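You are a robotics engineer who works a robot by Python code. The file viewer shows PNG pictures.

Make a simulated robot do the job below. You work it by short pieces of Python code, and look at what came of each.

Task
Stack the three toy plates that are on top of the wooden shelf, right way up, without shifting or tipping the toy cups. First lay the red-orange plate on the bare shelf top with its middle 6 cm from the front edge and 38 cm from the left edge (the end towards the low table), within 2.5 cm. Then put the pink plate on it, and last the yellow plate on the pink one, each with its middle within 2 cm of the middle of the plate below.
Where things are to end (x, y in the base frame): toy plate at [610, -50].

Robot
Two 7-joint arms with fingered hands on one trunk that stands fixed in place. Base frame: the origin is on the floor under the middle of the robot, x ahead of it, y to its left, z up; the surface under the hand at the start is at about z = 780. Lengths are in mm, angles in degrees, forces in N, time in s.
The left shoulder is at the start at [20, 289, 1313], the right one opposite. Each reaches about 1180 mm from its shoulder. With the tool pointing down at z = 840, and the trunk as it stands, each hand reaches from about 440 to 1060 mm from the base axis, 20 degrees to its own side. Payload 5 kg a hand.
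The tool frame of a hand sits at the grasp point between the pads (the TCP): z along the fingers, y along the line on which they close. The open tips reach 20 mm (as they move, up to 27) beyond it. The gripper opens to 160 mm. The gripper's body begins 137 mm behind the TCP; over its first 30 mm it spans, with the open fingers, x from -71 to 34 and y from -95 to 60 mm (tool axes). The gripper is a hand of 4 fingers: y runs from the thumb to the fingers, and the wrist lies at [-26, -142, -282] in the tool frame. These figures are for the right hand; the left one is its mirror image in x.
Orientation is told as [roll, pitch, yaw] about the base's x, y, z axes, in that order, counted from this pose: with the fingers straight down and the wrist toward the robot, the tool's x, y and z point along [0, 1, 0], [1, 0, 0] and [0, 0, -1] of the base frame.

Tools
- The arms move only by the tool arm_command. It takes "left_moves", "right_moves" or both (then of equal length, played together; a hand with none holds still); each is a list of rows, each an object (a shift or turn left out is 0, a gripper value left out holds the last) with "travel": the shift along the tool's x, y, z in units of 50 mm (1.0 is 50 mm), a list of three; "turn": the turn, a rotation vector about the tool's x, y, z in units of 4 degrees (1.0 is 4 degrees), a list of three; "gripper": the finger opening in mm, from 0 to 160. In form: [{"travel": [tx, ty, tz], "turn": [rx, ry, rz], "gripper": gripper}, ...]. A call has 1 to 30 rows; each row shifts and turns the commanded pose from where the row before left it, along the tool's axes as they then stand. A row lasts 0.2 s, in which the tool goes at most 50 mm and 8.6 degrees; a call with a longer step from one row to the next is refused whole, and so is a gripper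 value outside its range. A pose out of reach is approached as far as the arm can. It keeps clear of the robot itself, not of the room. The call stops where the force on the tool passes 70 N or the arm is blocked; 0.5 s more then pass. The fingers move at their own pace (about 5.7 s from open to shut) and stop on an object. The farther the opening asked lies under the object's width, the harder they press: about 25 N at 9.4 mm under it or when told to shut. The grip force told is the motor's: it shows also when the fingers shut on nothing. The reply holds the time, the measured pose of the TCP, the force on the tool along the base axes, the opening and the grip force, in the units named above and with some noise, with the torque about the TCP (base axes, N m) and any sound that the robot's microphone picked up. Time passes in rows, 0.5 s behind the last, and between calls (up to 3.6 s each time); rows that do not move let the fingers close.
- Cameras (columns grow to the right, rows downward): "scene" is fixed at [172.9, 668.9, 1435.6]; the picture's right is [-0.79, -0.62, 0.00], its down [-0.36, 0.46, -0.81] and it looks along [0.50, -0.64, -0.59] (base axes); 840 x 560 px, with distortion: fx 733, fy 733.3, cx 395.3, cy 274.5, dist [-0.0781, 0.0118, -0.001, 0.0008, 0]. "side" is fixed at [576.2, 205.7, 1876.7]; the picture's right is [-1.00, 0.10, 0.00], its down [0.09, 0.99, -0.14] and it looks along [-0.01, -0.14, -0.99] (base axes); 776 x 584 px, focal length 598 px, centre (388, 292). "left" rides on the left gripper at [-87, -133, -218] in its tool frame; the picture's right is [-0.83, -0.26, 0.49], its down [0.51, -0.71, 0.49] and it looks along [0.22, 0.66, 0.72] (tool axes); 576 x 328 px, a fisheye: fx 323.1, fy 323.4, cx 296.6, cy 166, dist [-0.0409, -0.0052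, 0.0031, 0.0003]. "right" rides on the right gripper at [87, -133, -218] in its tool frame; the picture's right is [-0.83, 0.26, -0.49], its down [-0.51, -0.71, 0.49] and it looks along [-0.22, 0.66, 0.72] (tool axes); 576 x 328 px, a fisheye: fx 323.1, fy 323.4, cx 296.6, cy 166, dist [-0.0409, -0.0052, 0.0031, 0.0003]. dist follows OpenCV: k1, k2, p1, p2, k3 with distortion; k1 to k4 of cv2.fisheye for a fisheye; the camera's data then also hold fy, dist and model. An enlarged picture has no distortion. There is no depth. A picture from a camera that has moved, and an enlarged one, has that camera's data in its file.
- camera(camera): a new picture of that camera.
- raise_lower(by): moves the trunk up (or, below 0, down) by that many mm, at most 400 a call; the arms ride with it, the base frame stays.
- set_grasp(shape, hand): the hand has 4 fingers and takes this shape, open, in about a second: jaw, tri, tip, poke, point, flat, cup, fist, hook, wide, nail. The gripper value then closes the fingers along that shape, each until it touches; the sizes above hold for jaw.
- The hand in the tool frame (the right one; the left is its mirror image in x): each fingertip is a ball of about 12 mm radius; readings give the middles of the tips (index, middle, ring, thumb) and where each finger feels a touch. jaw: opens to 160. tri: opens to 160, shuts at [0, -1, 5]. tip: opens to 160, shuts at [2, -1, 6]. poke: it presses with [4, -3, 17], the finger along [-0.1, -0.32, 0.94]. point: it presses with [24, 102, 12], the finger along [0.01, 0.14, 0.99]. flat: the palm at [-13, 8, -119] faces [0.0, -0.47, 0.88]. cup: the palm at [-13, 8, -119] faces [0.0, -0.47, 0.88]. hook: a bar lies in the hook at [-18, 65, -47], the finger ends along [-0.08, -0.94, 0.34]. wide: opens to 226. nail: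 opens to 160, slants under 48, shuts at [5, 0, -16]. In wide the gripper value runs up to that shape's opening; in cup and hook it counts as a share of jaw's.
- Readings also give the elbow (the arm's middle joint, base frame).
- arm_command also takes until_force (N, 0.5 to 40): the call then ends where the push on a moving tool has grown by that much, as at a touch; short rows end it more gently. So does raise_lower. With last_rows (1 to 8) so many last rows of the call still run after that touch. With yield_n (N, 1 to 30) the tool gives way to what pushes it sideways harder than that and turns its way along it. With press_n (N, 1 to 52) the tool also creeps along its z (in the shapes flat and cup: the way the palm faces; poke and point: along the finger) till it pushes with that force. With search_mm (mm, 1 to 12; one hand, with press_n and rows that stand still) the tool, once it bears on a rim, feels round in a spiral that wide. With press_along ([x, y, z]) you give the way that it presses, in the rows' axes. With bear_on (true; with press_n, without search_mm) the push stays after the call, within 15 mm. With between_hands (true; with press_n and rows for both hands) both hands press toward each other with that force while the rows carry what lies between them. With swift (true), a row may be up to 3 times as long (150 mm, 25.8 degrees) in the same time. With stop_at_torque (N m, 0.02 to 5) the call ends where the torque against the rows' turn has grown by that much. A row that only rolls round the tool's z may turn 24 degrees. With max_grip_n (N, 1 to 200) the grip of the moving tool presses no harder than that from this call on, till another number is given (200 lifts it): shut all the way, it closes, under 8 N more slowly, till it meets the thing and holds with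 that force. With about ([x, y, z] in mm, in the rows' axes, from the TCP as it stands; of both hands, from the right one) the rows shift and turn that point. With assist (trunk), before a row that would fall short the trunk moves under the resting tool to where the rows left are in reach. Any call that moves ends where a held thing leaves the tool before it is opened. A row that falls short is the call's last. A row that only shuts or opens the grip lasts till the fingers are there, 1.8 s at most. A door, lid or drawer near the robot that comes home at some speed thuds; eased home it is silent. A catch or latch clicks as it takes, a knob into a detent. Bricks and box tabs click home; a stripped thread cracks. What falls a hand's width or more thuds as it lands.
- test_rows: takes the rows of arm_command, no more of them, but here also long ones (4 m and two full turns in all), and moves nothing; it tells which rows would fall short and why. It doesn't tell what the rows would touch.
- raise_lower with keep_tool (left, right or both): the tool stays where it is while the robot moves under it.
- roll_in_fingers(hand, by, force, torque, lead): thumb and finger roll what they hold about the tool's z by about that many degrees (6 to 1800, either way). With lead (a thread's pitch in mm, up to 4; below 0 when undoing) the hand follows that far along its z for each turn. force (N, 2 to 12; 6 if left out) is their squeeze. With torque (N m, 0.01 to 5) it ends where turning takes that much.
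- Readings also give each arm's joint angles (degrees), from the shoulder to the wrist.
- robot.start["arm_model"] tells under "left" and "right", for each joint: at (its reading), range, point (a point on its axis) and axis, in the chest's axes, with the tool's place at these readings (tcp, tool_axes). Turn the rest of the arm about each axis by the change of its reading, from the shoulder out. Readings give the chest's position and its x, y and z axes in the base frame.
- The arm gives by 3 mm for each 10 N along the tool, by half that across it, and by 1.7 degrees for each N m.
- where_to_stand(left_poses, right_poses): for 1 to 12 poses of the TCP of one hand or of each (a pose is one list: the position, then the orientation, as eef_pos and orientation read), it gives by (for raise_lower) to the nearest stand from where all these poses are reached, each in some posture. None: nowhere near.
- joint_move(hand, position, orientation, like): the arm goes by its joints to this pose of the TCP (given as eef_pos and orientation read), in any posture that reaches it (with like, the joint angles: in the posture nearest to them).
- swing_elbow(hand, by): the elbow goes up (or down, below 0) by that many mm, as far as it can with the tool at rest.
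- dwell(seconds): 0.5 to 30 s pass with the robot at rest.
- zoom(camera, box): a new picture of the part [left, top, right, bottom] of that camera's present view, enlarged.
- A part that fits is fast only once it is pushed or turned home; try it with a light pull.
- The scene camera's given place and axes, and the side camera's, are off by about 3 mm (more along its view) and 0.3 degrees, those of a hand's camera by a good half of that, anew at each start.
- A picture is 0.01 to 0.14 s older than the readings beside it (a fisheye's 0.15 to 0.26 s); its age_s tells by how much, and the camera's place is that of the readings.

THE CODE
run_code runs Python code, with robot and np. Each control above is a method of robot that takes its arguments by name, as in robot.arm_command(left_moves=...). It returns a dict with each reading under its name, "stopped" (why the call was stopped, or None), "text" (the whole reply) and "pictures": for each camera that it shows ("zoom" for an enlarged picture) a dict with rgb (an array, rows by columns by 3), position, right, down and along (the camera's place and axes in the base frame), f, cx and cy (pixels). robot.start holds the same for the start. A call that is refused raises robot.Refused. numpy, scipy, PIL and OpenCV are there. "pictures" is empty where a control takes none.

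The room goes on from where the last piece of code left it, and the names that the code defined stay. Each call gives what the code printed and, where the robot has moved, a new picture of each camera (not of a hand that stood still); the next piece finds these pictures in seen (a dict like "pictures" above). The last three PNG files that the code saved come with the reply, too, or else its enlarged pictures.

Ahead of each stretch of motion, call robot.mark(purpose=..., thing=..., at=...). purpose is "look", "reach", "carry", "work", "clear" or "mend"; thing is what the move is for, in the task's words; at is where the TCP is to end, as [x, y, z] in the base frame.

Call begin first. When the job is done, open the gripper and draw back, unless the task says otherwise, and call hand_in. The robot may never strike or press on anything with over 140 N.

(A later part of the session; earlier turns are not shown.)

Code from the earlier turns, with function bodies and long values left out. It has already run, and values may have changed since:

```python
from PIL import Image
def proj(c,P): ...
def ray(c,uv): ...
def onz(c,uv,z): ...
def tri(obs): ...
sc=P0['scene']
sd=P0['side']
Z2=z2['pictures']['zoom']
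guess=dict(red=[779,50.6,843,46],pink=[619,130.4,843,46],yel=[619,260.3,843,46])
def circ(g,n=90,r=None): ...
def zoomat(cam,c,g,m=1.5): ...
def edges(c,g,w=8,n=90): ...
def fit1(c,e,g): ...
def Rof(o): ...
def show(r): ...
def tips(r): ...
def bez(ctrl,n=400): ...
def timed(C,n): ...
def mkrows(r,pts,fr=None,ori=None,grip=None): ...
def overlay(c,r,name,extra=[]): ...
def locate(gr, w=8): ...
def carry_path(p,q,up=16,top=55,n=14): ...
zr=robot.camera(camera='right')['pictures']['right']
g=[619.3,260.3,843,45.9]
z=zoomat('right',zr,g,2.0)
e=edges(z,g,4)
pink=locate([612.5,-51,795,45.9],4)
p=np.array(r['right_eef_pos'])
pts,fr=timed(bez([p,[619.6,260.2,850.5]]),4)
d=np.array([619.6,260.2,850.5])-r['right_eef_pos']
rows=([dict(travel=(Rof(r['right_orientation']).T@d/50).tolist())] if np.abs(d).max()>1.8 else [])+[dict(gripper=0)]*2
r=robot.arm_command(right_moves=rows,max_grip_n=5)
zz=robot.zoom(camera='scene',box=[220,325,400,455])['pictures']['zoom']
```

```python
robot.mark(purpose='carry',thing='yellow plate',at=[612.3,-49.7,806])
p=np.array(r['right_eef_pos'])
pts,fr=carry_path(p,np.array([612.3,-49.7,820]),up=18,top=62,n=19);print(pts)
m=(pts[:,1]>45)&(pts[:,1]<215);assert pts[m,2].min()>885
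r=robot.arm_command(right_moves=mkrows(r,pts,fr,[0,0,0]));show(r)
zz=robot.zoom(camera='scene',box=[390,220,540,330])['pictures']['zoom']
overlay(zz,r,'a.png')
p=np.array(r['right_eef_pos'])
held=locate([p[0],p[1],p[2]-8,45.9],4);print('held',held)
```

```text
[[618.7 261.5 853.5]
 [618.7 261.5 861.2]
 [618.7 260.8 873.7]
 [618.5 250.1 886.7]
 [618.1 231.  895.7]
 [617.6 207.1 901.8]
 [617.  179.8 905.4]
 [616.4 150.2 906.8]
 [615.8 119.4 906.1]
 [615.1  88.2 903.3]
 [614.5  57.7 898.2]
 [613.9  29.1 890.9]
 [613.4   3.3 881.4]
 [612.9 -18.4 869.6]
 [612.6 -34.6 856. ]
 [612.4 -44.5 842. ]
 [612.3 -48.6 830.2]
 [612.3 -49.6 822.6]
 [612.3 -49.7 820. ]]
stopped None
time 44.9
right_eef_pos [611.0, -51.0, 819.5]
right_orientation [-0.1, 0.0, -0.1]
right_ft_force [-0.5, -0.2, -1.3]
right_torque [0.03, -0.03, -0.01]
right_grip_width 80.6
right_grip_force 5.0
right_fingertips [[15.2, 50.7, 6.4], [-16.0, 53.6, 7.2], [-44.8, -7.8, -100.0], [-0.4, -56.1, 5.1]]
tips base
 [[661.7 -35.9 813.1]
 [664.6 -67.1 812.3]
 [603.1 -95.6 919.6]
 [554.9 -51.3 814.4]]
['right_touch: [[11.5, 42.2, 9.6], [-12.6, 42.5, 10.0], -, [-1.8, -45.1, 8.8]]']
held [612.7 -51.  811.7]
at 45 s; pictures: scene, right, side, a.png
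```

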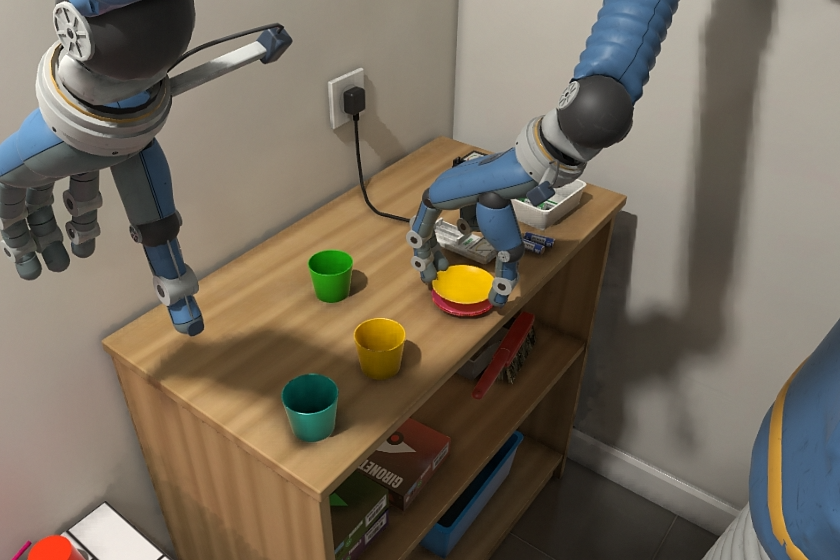

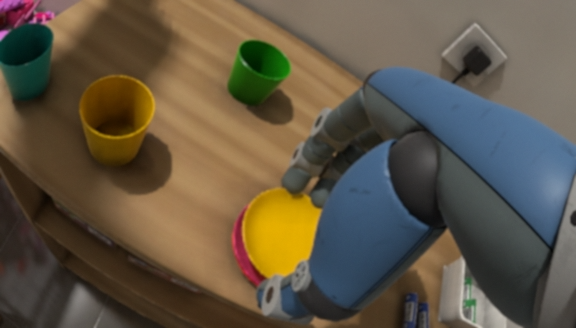

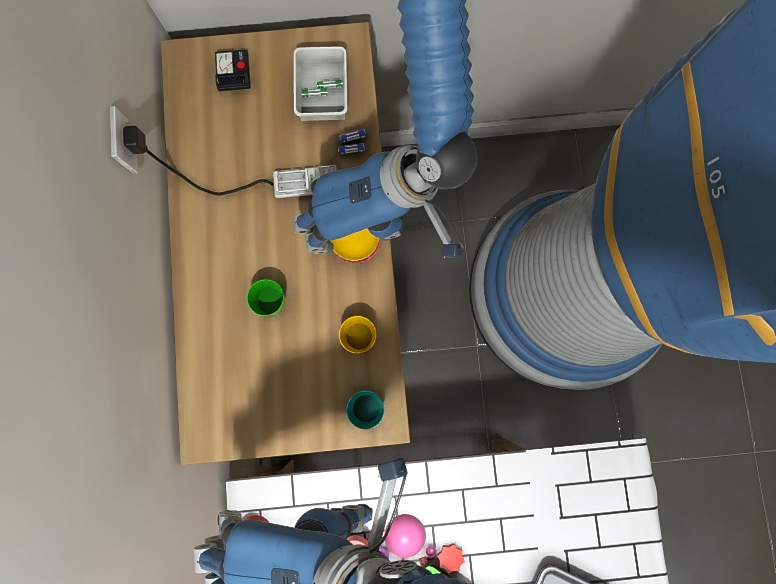

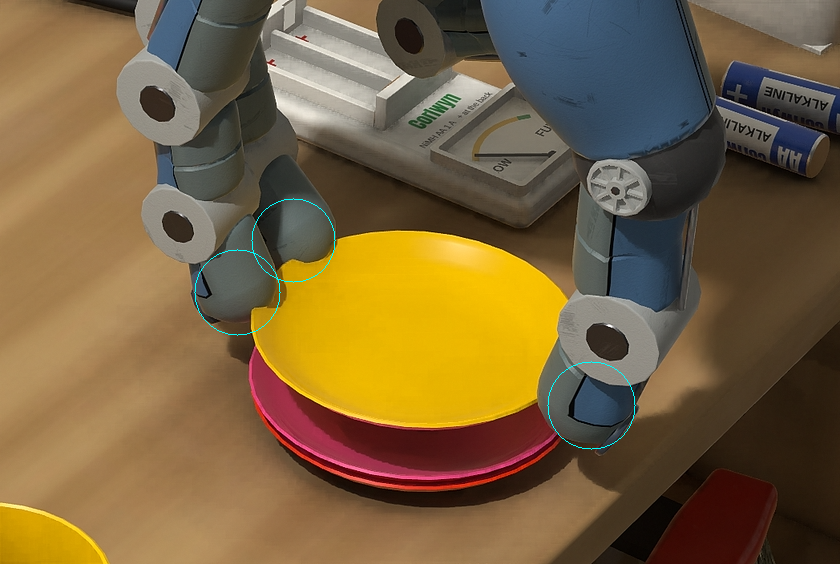

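```python
r=robot.arm_command(right_moves=[dict(travel=[0.12/50,0,1.55/50])]*9,until_force=2.0);show(r)
zz=robot.zoom(camera='scene',box=[390,220,540,330])['pictures']['zoom']
```

```text
stopped stopped in row 9 (right hand): the force on the tool changed by as much as was asked; the commanded pose now lies on the row's line, as far along as the tool got
time 47.7
right_eef_pos [612.8, -48.9, 806.5]
right_orientation [-0.1, 0.0, -0.1]
right_ft_force [0.7, -0.2, 1.1]
right_torque [0.02, 0.01, -0.02]
right_grip_width 80.6
right_grip_force 5.1
right_fingertips [[15.2, 50.7, 6.4], [-16.0, 53.6, 7.2], [-44.8, -7.8, -100.0], [-0.4, -56.1, 5.1]]
tips base
 [[663.5 -33.8 800.1]
 [666.4 -65.  799.3]
 [604.9 -93.5 906.6]
 [556.7 -49.2 801.4]]
['right_touch: [[10.4, 42.5, 7.9], [-11.5, 43.0, 8.8], -, [-2.3, -44.4, 9.6]]']
at 48 s; pictures: scene, right, side, 086_zoom.png
```

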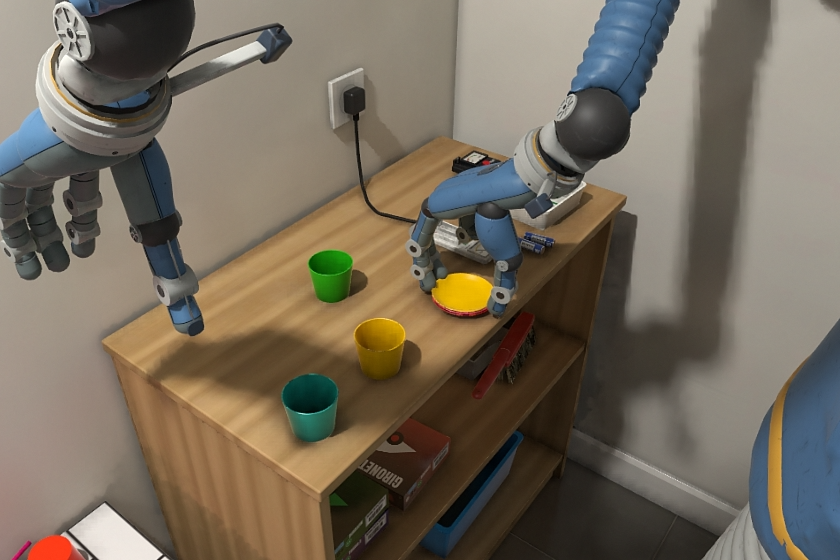

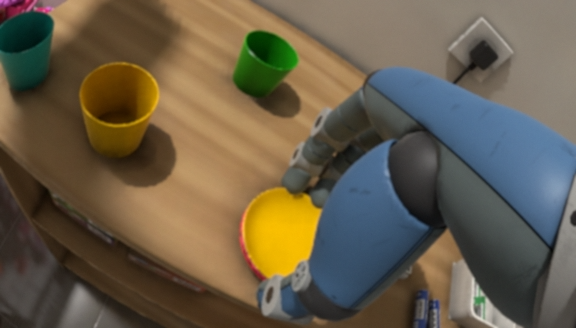

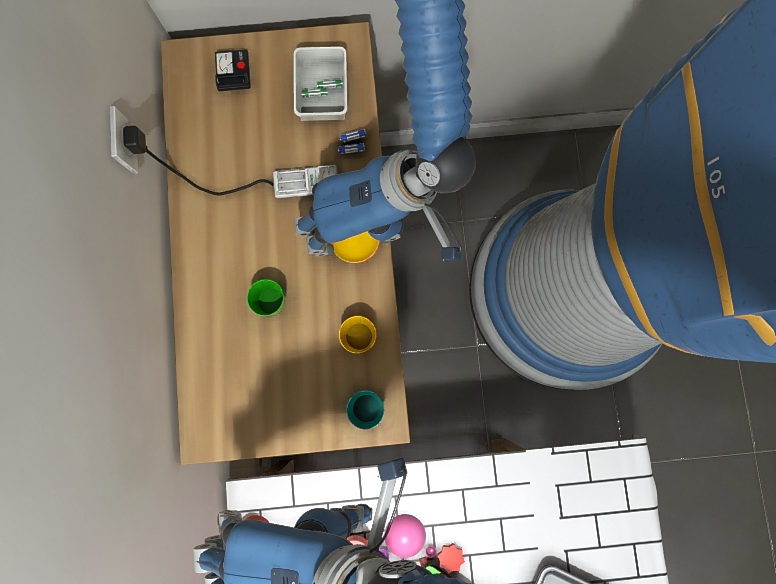

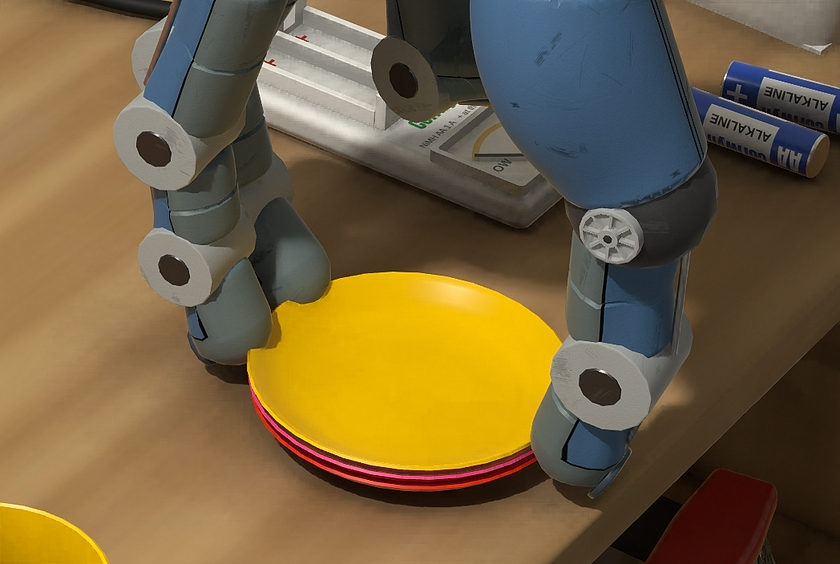

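```python
robot.mark(purpose='clear',thing='yellow plate',at=[640,-130,980])
r=robot.arm_command(right_moves=[dict(gripper=108)]);show(r)
p=np.array(r['right_eef_pos'])
pts,fr=timed(bez([p,p+[0,0,120],[640,-130,980]]),10)
if r['right_grip_width']>98:
    r=robot.arm_command(right_moves=mkrows(r,pts,fr,None,160));show(r)
print('top plate',locate([612.5,-50,799,45.9],3))
# cup rims, before (ring seen in the first side picture) and now
zn=robot.zoom(camera='side',box=[220,250,430,460])['pictures']['zoom']
for n,gg in guess.items():
    g=[gg[0]+1,gg[1]+1,836,32]
    print(n,'cup before',fit1(Z2,edges(Z2,g,5),g)[0],'now',fit1(zn,edges(zn,g,6),g)[0])
Image.fromarray(robot.zoom(camera='scene',box=[405,255,525,335])['pictures']['zoom']['rgb']).save('a.png')
Image.fromarray(robot.zoom(camera='side',box=[220,190,440,460])['pictures']['zoom']['rgb']).save('b.png')
```

```text
stopped None
time 48.9
right_eef_pos [612.4, -49.2, 806.0]
right_orientation [-0.1, 0.0, 0.0]
right_ft_force [0.0, -1.0, 0.7]
right_torque [0.02, -0.01, 0.0]
right_grip_width 109.2
right_grip_force 0.0
right_fingertips [[15.6, 65.9, 7.7], [-15.4, 66.3, 7.1], [-46.0, -11.2, -88.9], [0.1, -67.7, 5.2]]
tips base
 [[678.3 -33.6 798.3]
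 [678.7 -64.6 798.9]
 [601.2 -95.  895. ]
 [544.7 -49.1 800.8]]
['left_mean force: [0.12, -0.02, 0.01]', 'right_mean force: [0.17, -0.11, 0.06]']
stopped stopped in row 10 (right hand): the arm was blocked (forearm on something outside); the commanded pose is now the measured one
time 51.4
right_eef_pos [633.8, -120.5, 972.0]
right_orientation [0.0, 0.0, 0.0]
right_ft_force [-0.3, 0.4, 0.5]
right_torque [0.0, 0.04, 0.01]
right_grip_width 158.9
right_grip_force 0.0
right_fingertips [[14.9, 85.1, 7.1], [-15.6, 91.3, 5.8], [-45.1, -10.8, -87.3], [0.5, -92.6, 2.2]]
tips base
 [[ 718.9 -105.6  964.9]
 [ 725.1 -136.1  966.2]
 [ 623.  -165.6 1059.3]
 [ 541.2 -120.   969.8]]
[]
top plate [612.5 -49.7 798.8]
red cup before [780.3  52.7  31.4] now [778.1  50.6  31.7]
pink cup before [620.4 131.3  32.2] now [622.6 131.4  32.5]
yel cup before [620.2 261.2  32.7] now [620.9 260.7  32.3]
at 51 s; pictures: scene, right, side, a.png, b.png
```

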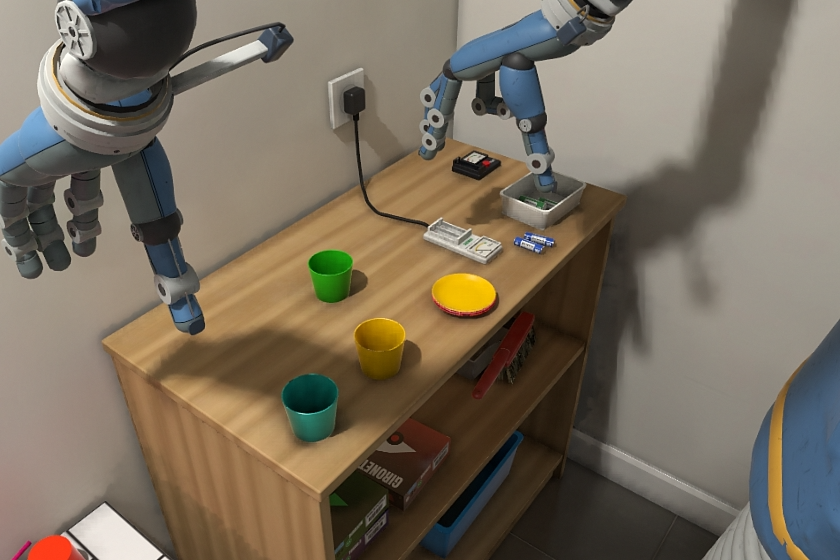

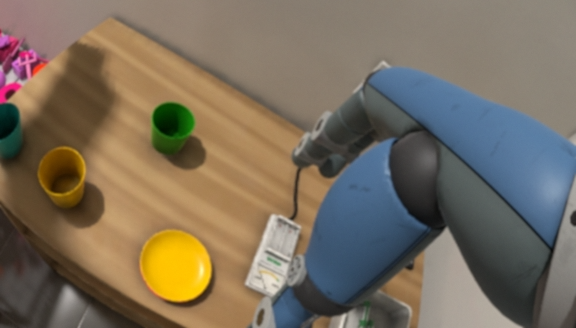

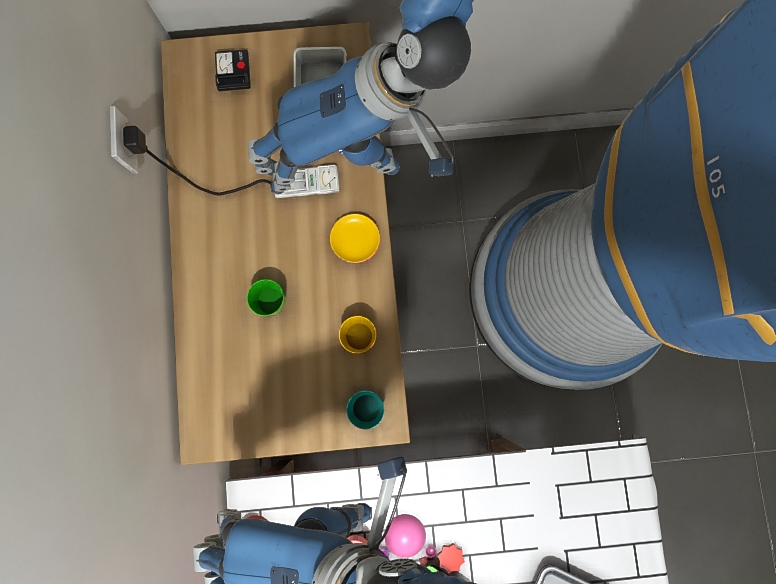

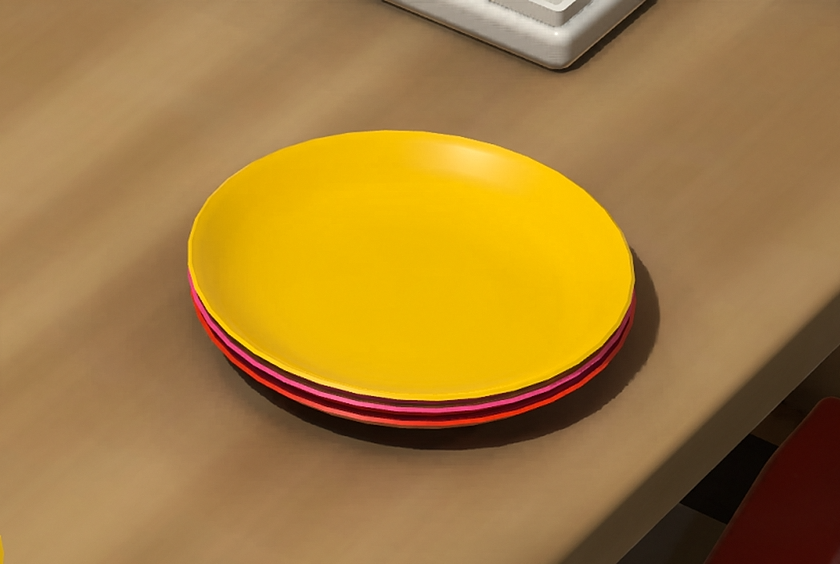

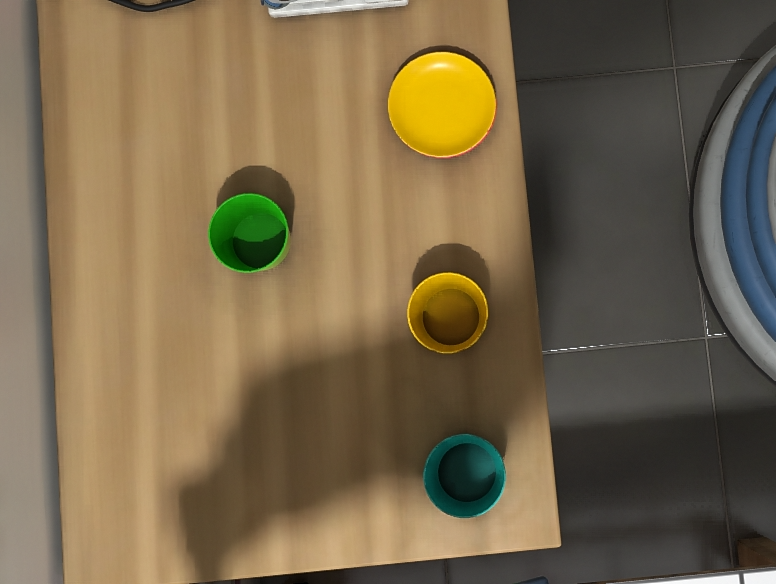

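```python
print(r['text'])
print('skirting foot',onz(sd,[(420,141),(600,129)],0))
print('wall corner',[ (lambda d:(sc['position']+d*(970-sc['position'][0])/d[0]))(ray(sc,uv)[0]) for uv in [(457,30),(454,120)]])
p=np.array(r['right_eef_pos'])
pts,fr=timed(bez([p,p+[0,60,0]]),5)
print(robot.test_rows(right_moves=mkrows(r,pts,fr))['text'])
```

```text
time: 51.4
left_eef_pos: [723.1, 386.6, 1027.9]
left_orientation: [-0.2, 0.1, 0.1]
left_ft_force: [-0.7, 0.3, -0.3]
left_torque: [-0.04, -0.03, 0.01]
left_grip_width: 159.6
left_grip_force: 0.1
left_shape: jaw
left_fingertips: [[-10.9, 91.7, 4.7], [18.5, 91.9, 5.7], [48.1, 93.0, 0.4], [0.3, -93.0, 3.5]]
left_joint angles: [142.6, 14.8, -4.6, 107.5, -11.6, 2.8, -3.8]
left_elbow: [309.9, 405.5, 1636.8]
right_eef_pos: [633.8, -120.5, 972.0]
right_orientation: [0.0, 0.0, 0.0]
right_ft_force: [-0.3, 0.4, 0.5]
right_torque: [0.0, 0.04, 0.01]
right_grip_width: 158.9
right_grip_force: 0.0
right_shape: tri
right_fingertips: [[14.9, 85.1, 7.1], [-15.6, 91.3, 5.8], [-45.1, -10.8, -87.3], [0.5, -92.6, 2.2]]
right_joint angles: [119.2, 27.9, 47.8, 120.8, 55.3, 56.7, -73.5]
right_elbow: [385.7, -476.7, 1491.1]
right joints allow a turn about the tool's z of: [330.0, -40.0]
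the right forearm leant on something, up to 25 N
trunk travel left (down, up): [-315.0, 375.0]
chest position: [9.4, 1.7, 1313.1]
chest axes: [[1.0, -0.0004, -0.0077], [0.0004, 1.0, -0.0008], [0.0077, 0.0008, 1.0]]
stops so far: 1
stopped in row 10 (right hand): the arm was blocked (forearm on something outside); the commanded pose is now the measured one
skirting foot [[ 399.4 -541.4    0. ]
 [-194.8 -526.2   -0. ]]
wall corner [array([ 970. , -547.5,  985.7]), array([ 970. , -552.2,  792. ])]
every row is in reach
right fingertips at the last pose, as now bent (base frame): [[719.0, -44.0, 965.0], [725.0, -74.0, 965.0], [622.0, -105.0, 1058.0], [540.0, -60.0, 968.0]]
at 51 s; pictures: scene, side
```

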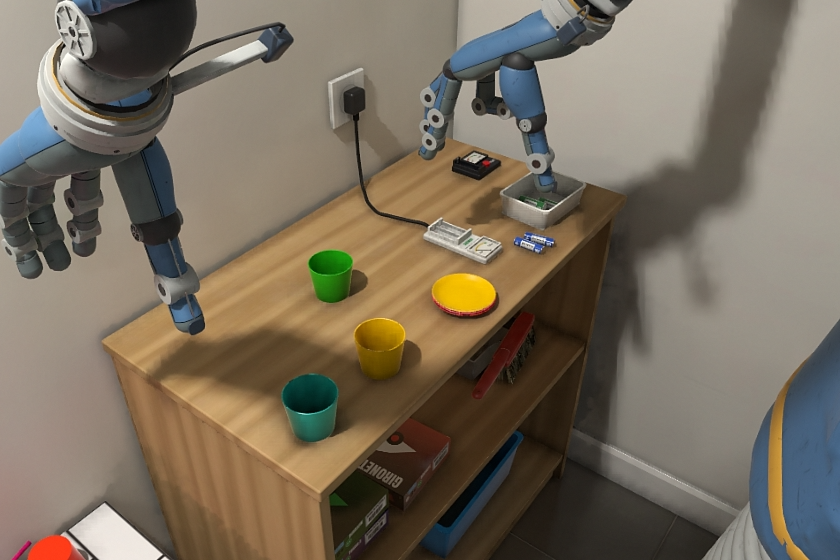

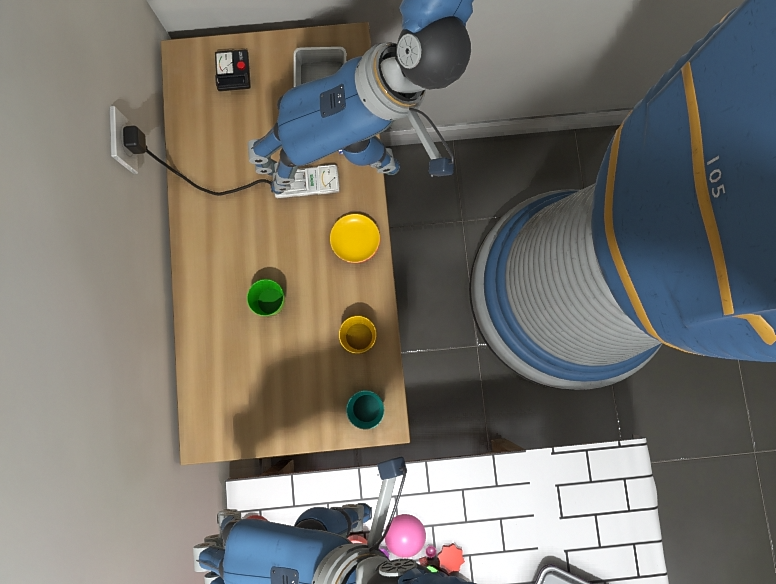

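```python
robot.mark(purpose='mend',thing='right elbow, off the side wall',at=[634,-120,972])
r=robot.swing_elbow(hand='right',by=50);print(r['text'])
print('top plate',locate([612.5,-50,799,45.9],3))
Image.fromarray(robot.zoom(camera='scene',box=[260,130,640,460])['pictures']['zoom']['rgb']).save('a.png')
```

```text
time: 52.5
left_eef_pos: [722.9, 386.8, 1027.7]
left_orientation: [-0.2, 0.1, 0.1]
left_ft_force: [0.0, 0.6, 0.6]
left_torque: [0.04, -0.02, -0.03]
left_grip_width: 159.6
left_grip_force: 0.1
left_shape: jaw
left_fingertips: [[-10.9, 91.7, 4.7], [18.5, 91.9, 5.7], [48.1, 93.0, 0.4], [0.3, -93.0, 3.5]]
left_joint angles: [142.7, 14.8, -4.5, 107.6, -11.6, 2.8, -3.8]
left_elbow: [308.1, 406.0, 1635.2]
right_eef_pos: [633.8, -120.4, 971.6]
right_orientation: [0.1, -0.1, 0.2]
right_ft_force: [-0.2, -0.7, -0.3]
right_torque: [0.01, -0.02, 0.05]
right_grip_width: 158.9
right_grip_force: 0.1
right_shape: tri
right_fingertips: [[14.9, 85.1, 7.1], [-15.6, 91.3, 5.8], [-45.1, -10.8, -87.3], [0.5, -92.6, 2.2]]
right_joint angles: [125.3, 22.3, 40.0, 120.8, 55.7, 49.5, -67.5]
right_elbow: [379.4, -437.5, 1535.2]
trunk travel left (down, up): [-315.0, 375.0]
chest position: [9.6, 2.0, 1312.6]
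chest axes: [[1.0, 0.0, -0.0077], [0.0, 1.0, -0.0009], [0.0077, 0.0009, 1.0]]
stops so far: 1
top plate [612.5 -49.7 798.8]
at 53 s; pictures: scene, side, a.png
```

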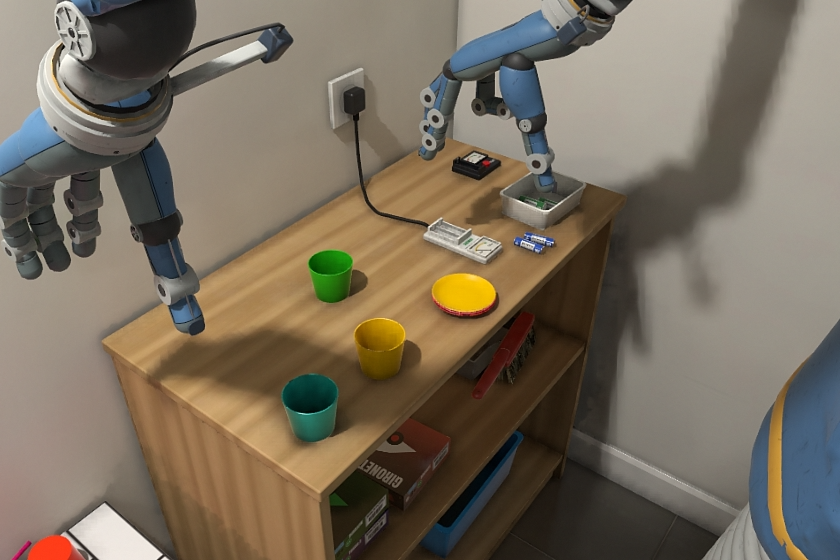

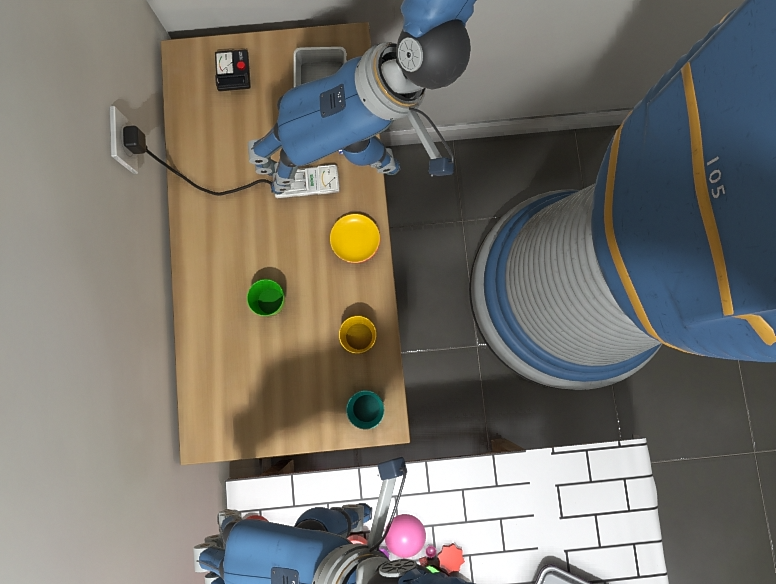

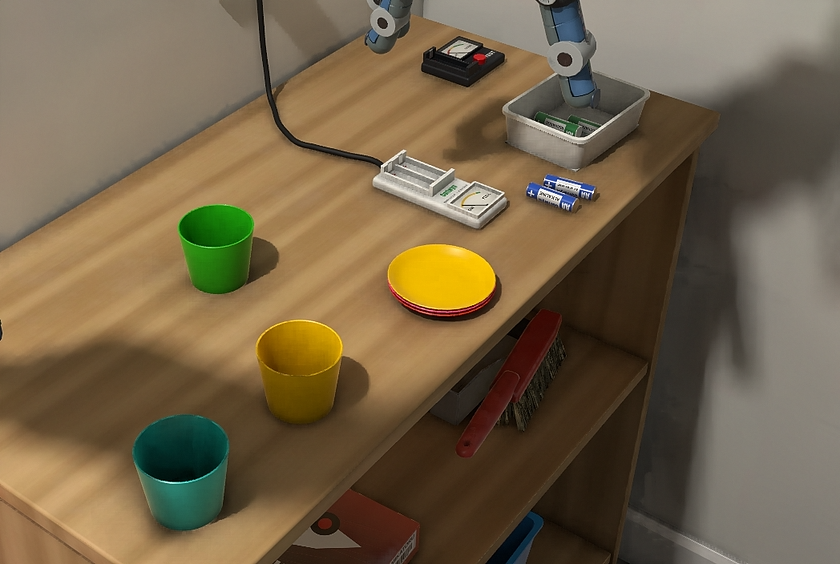

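Request:
hand_in()

```text
Handed in.
```

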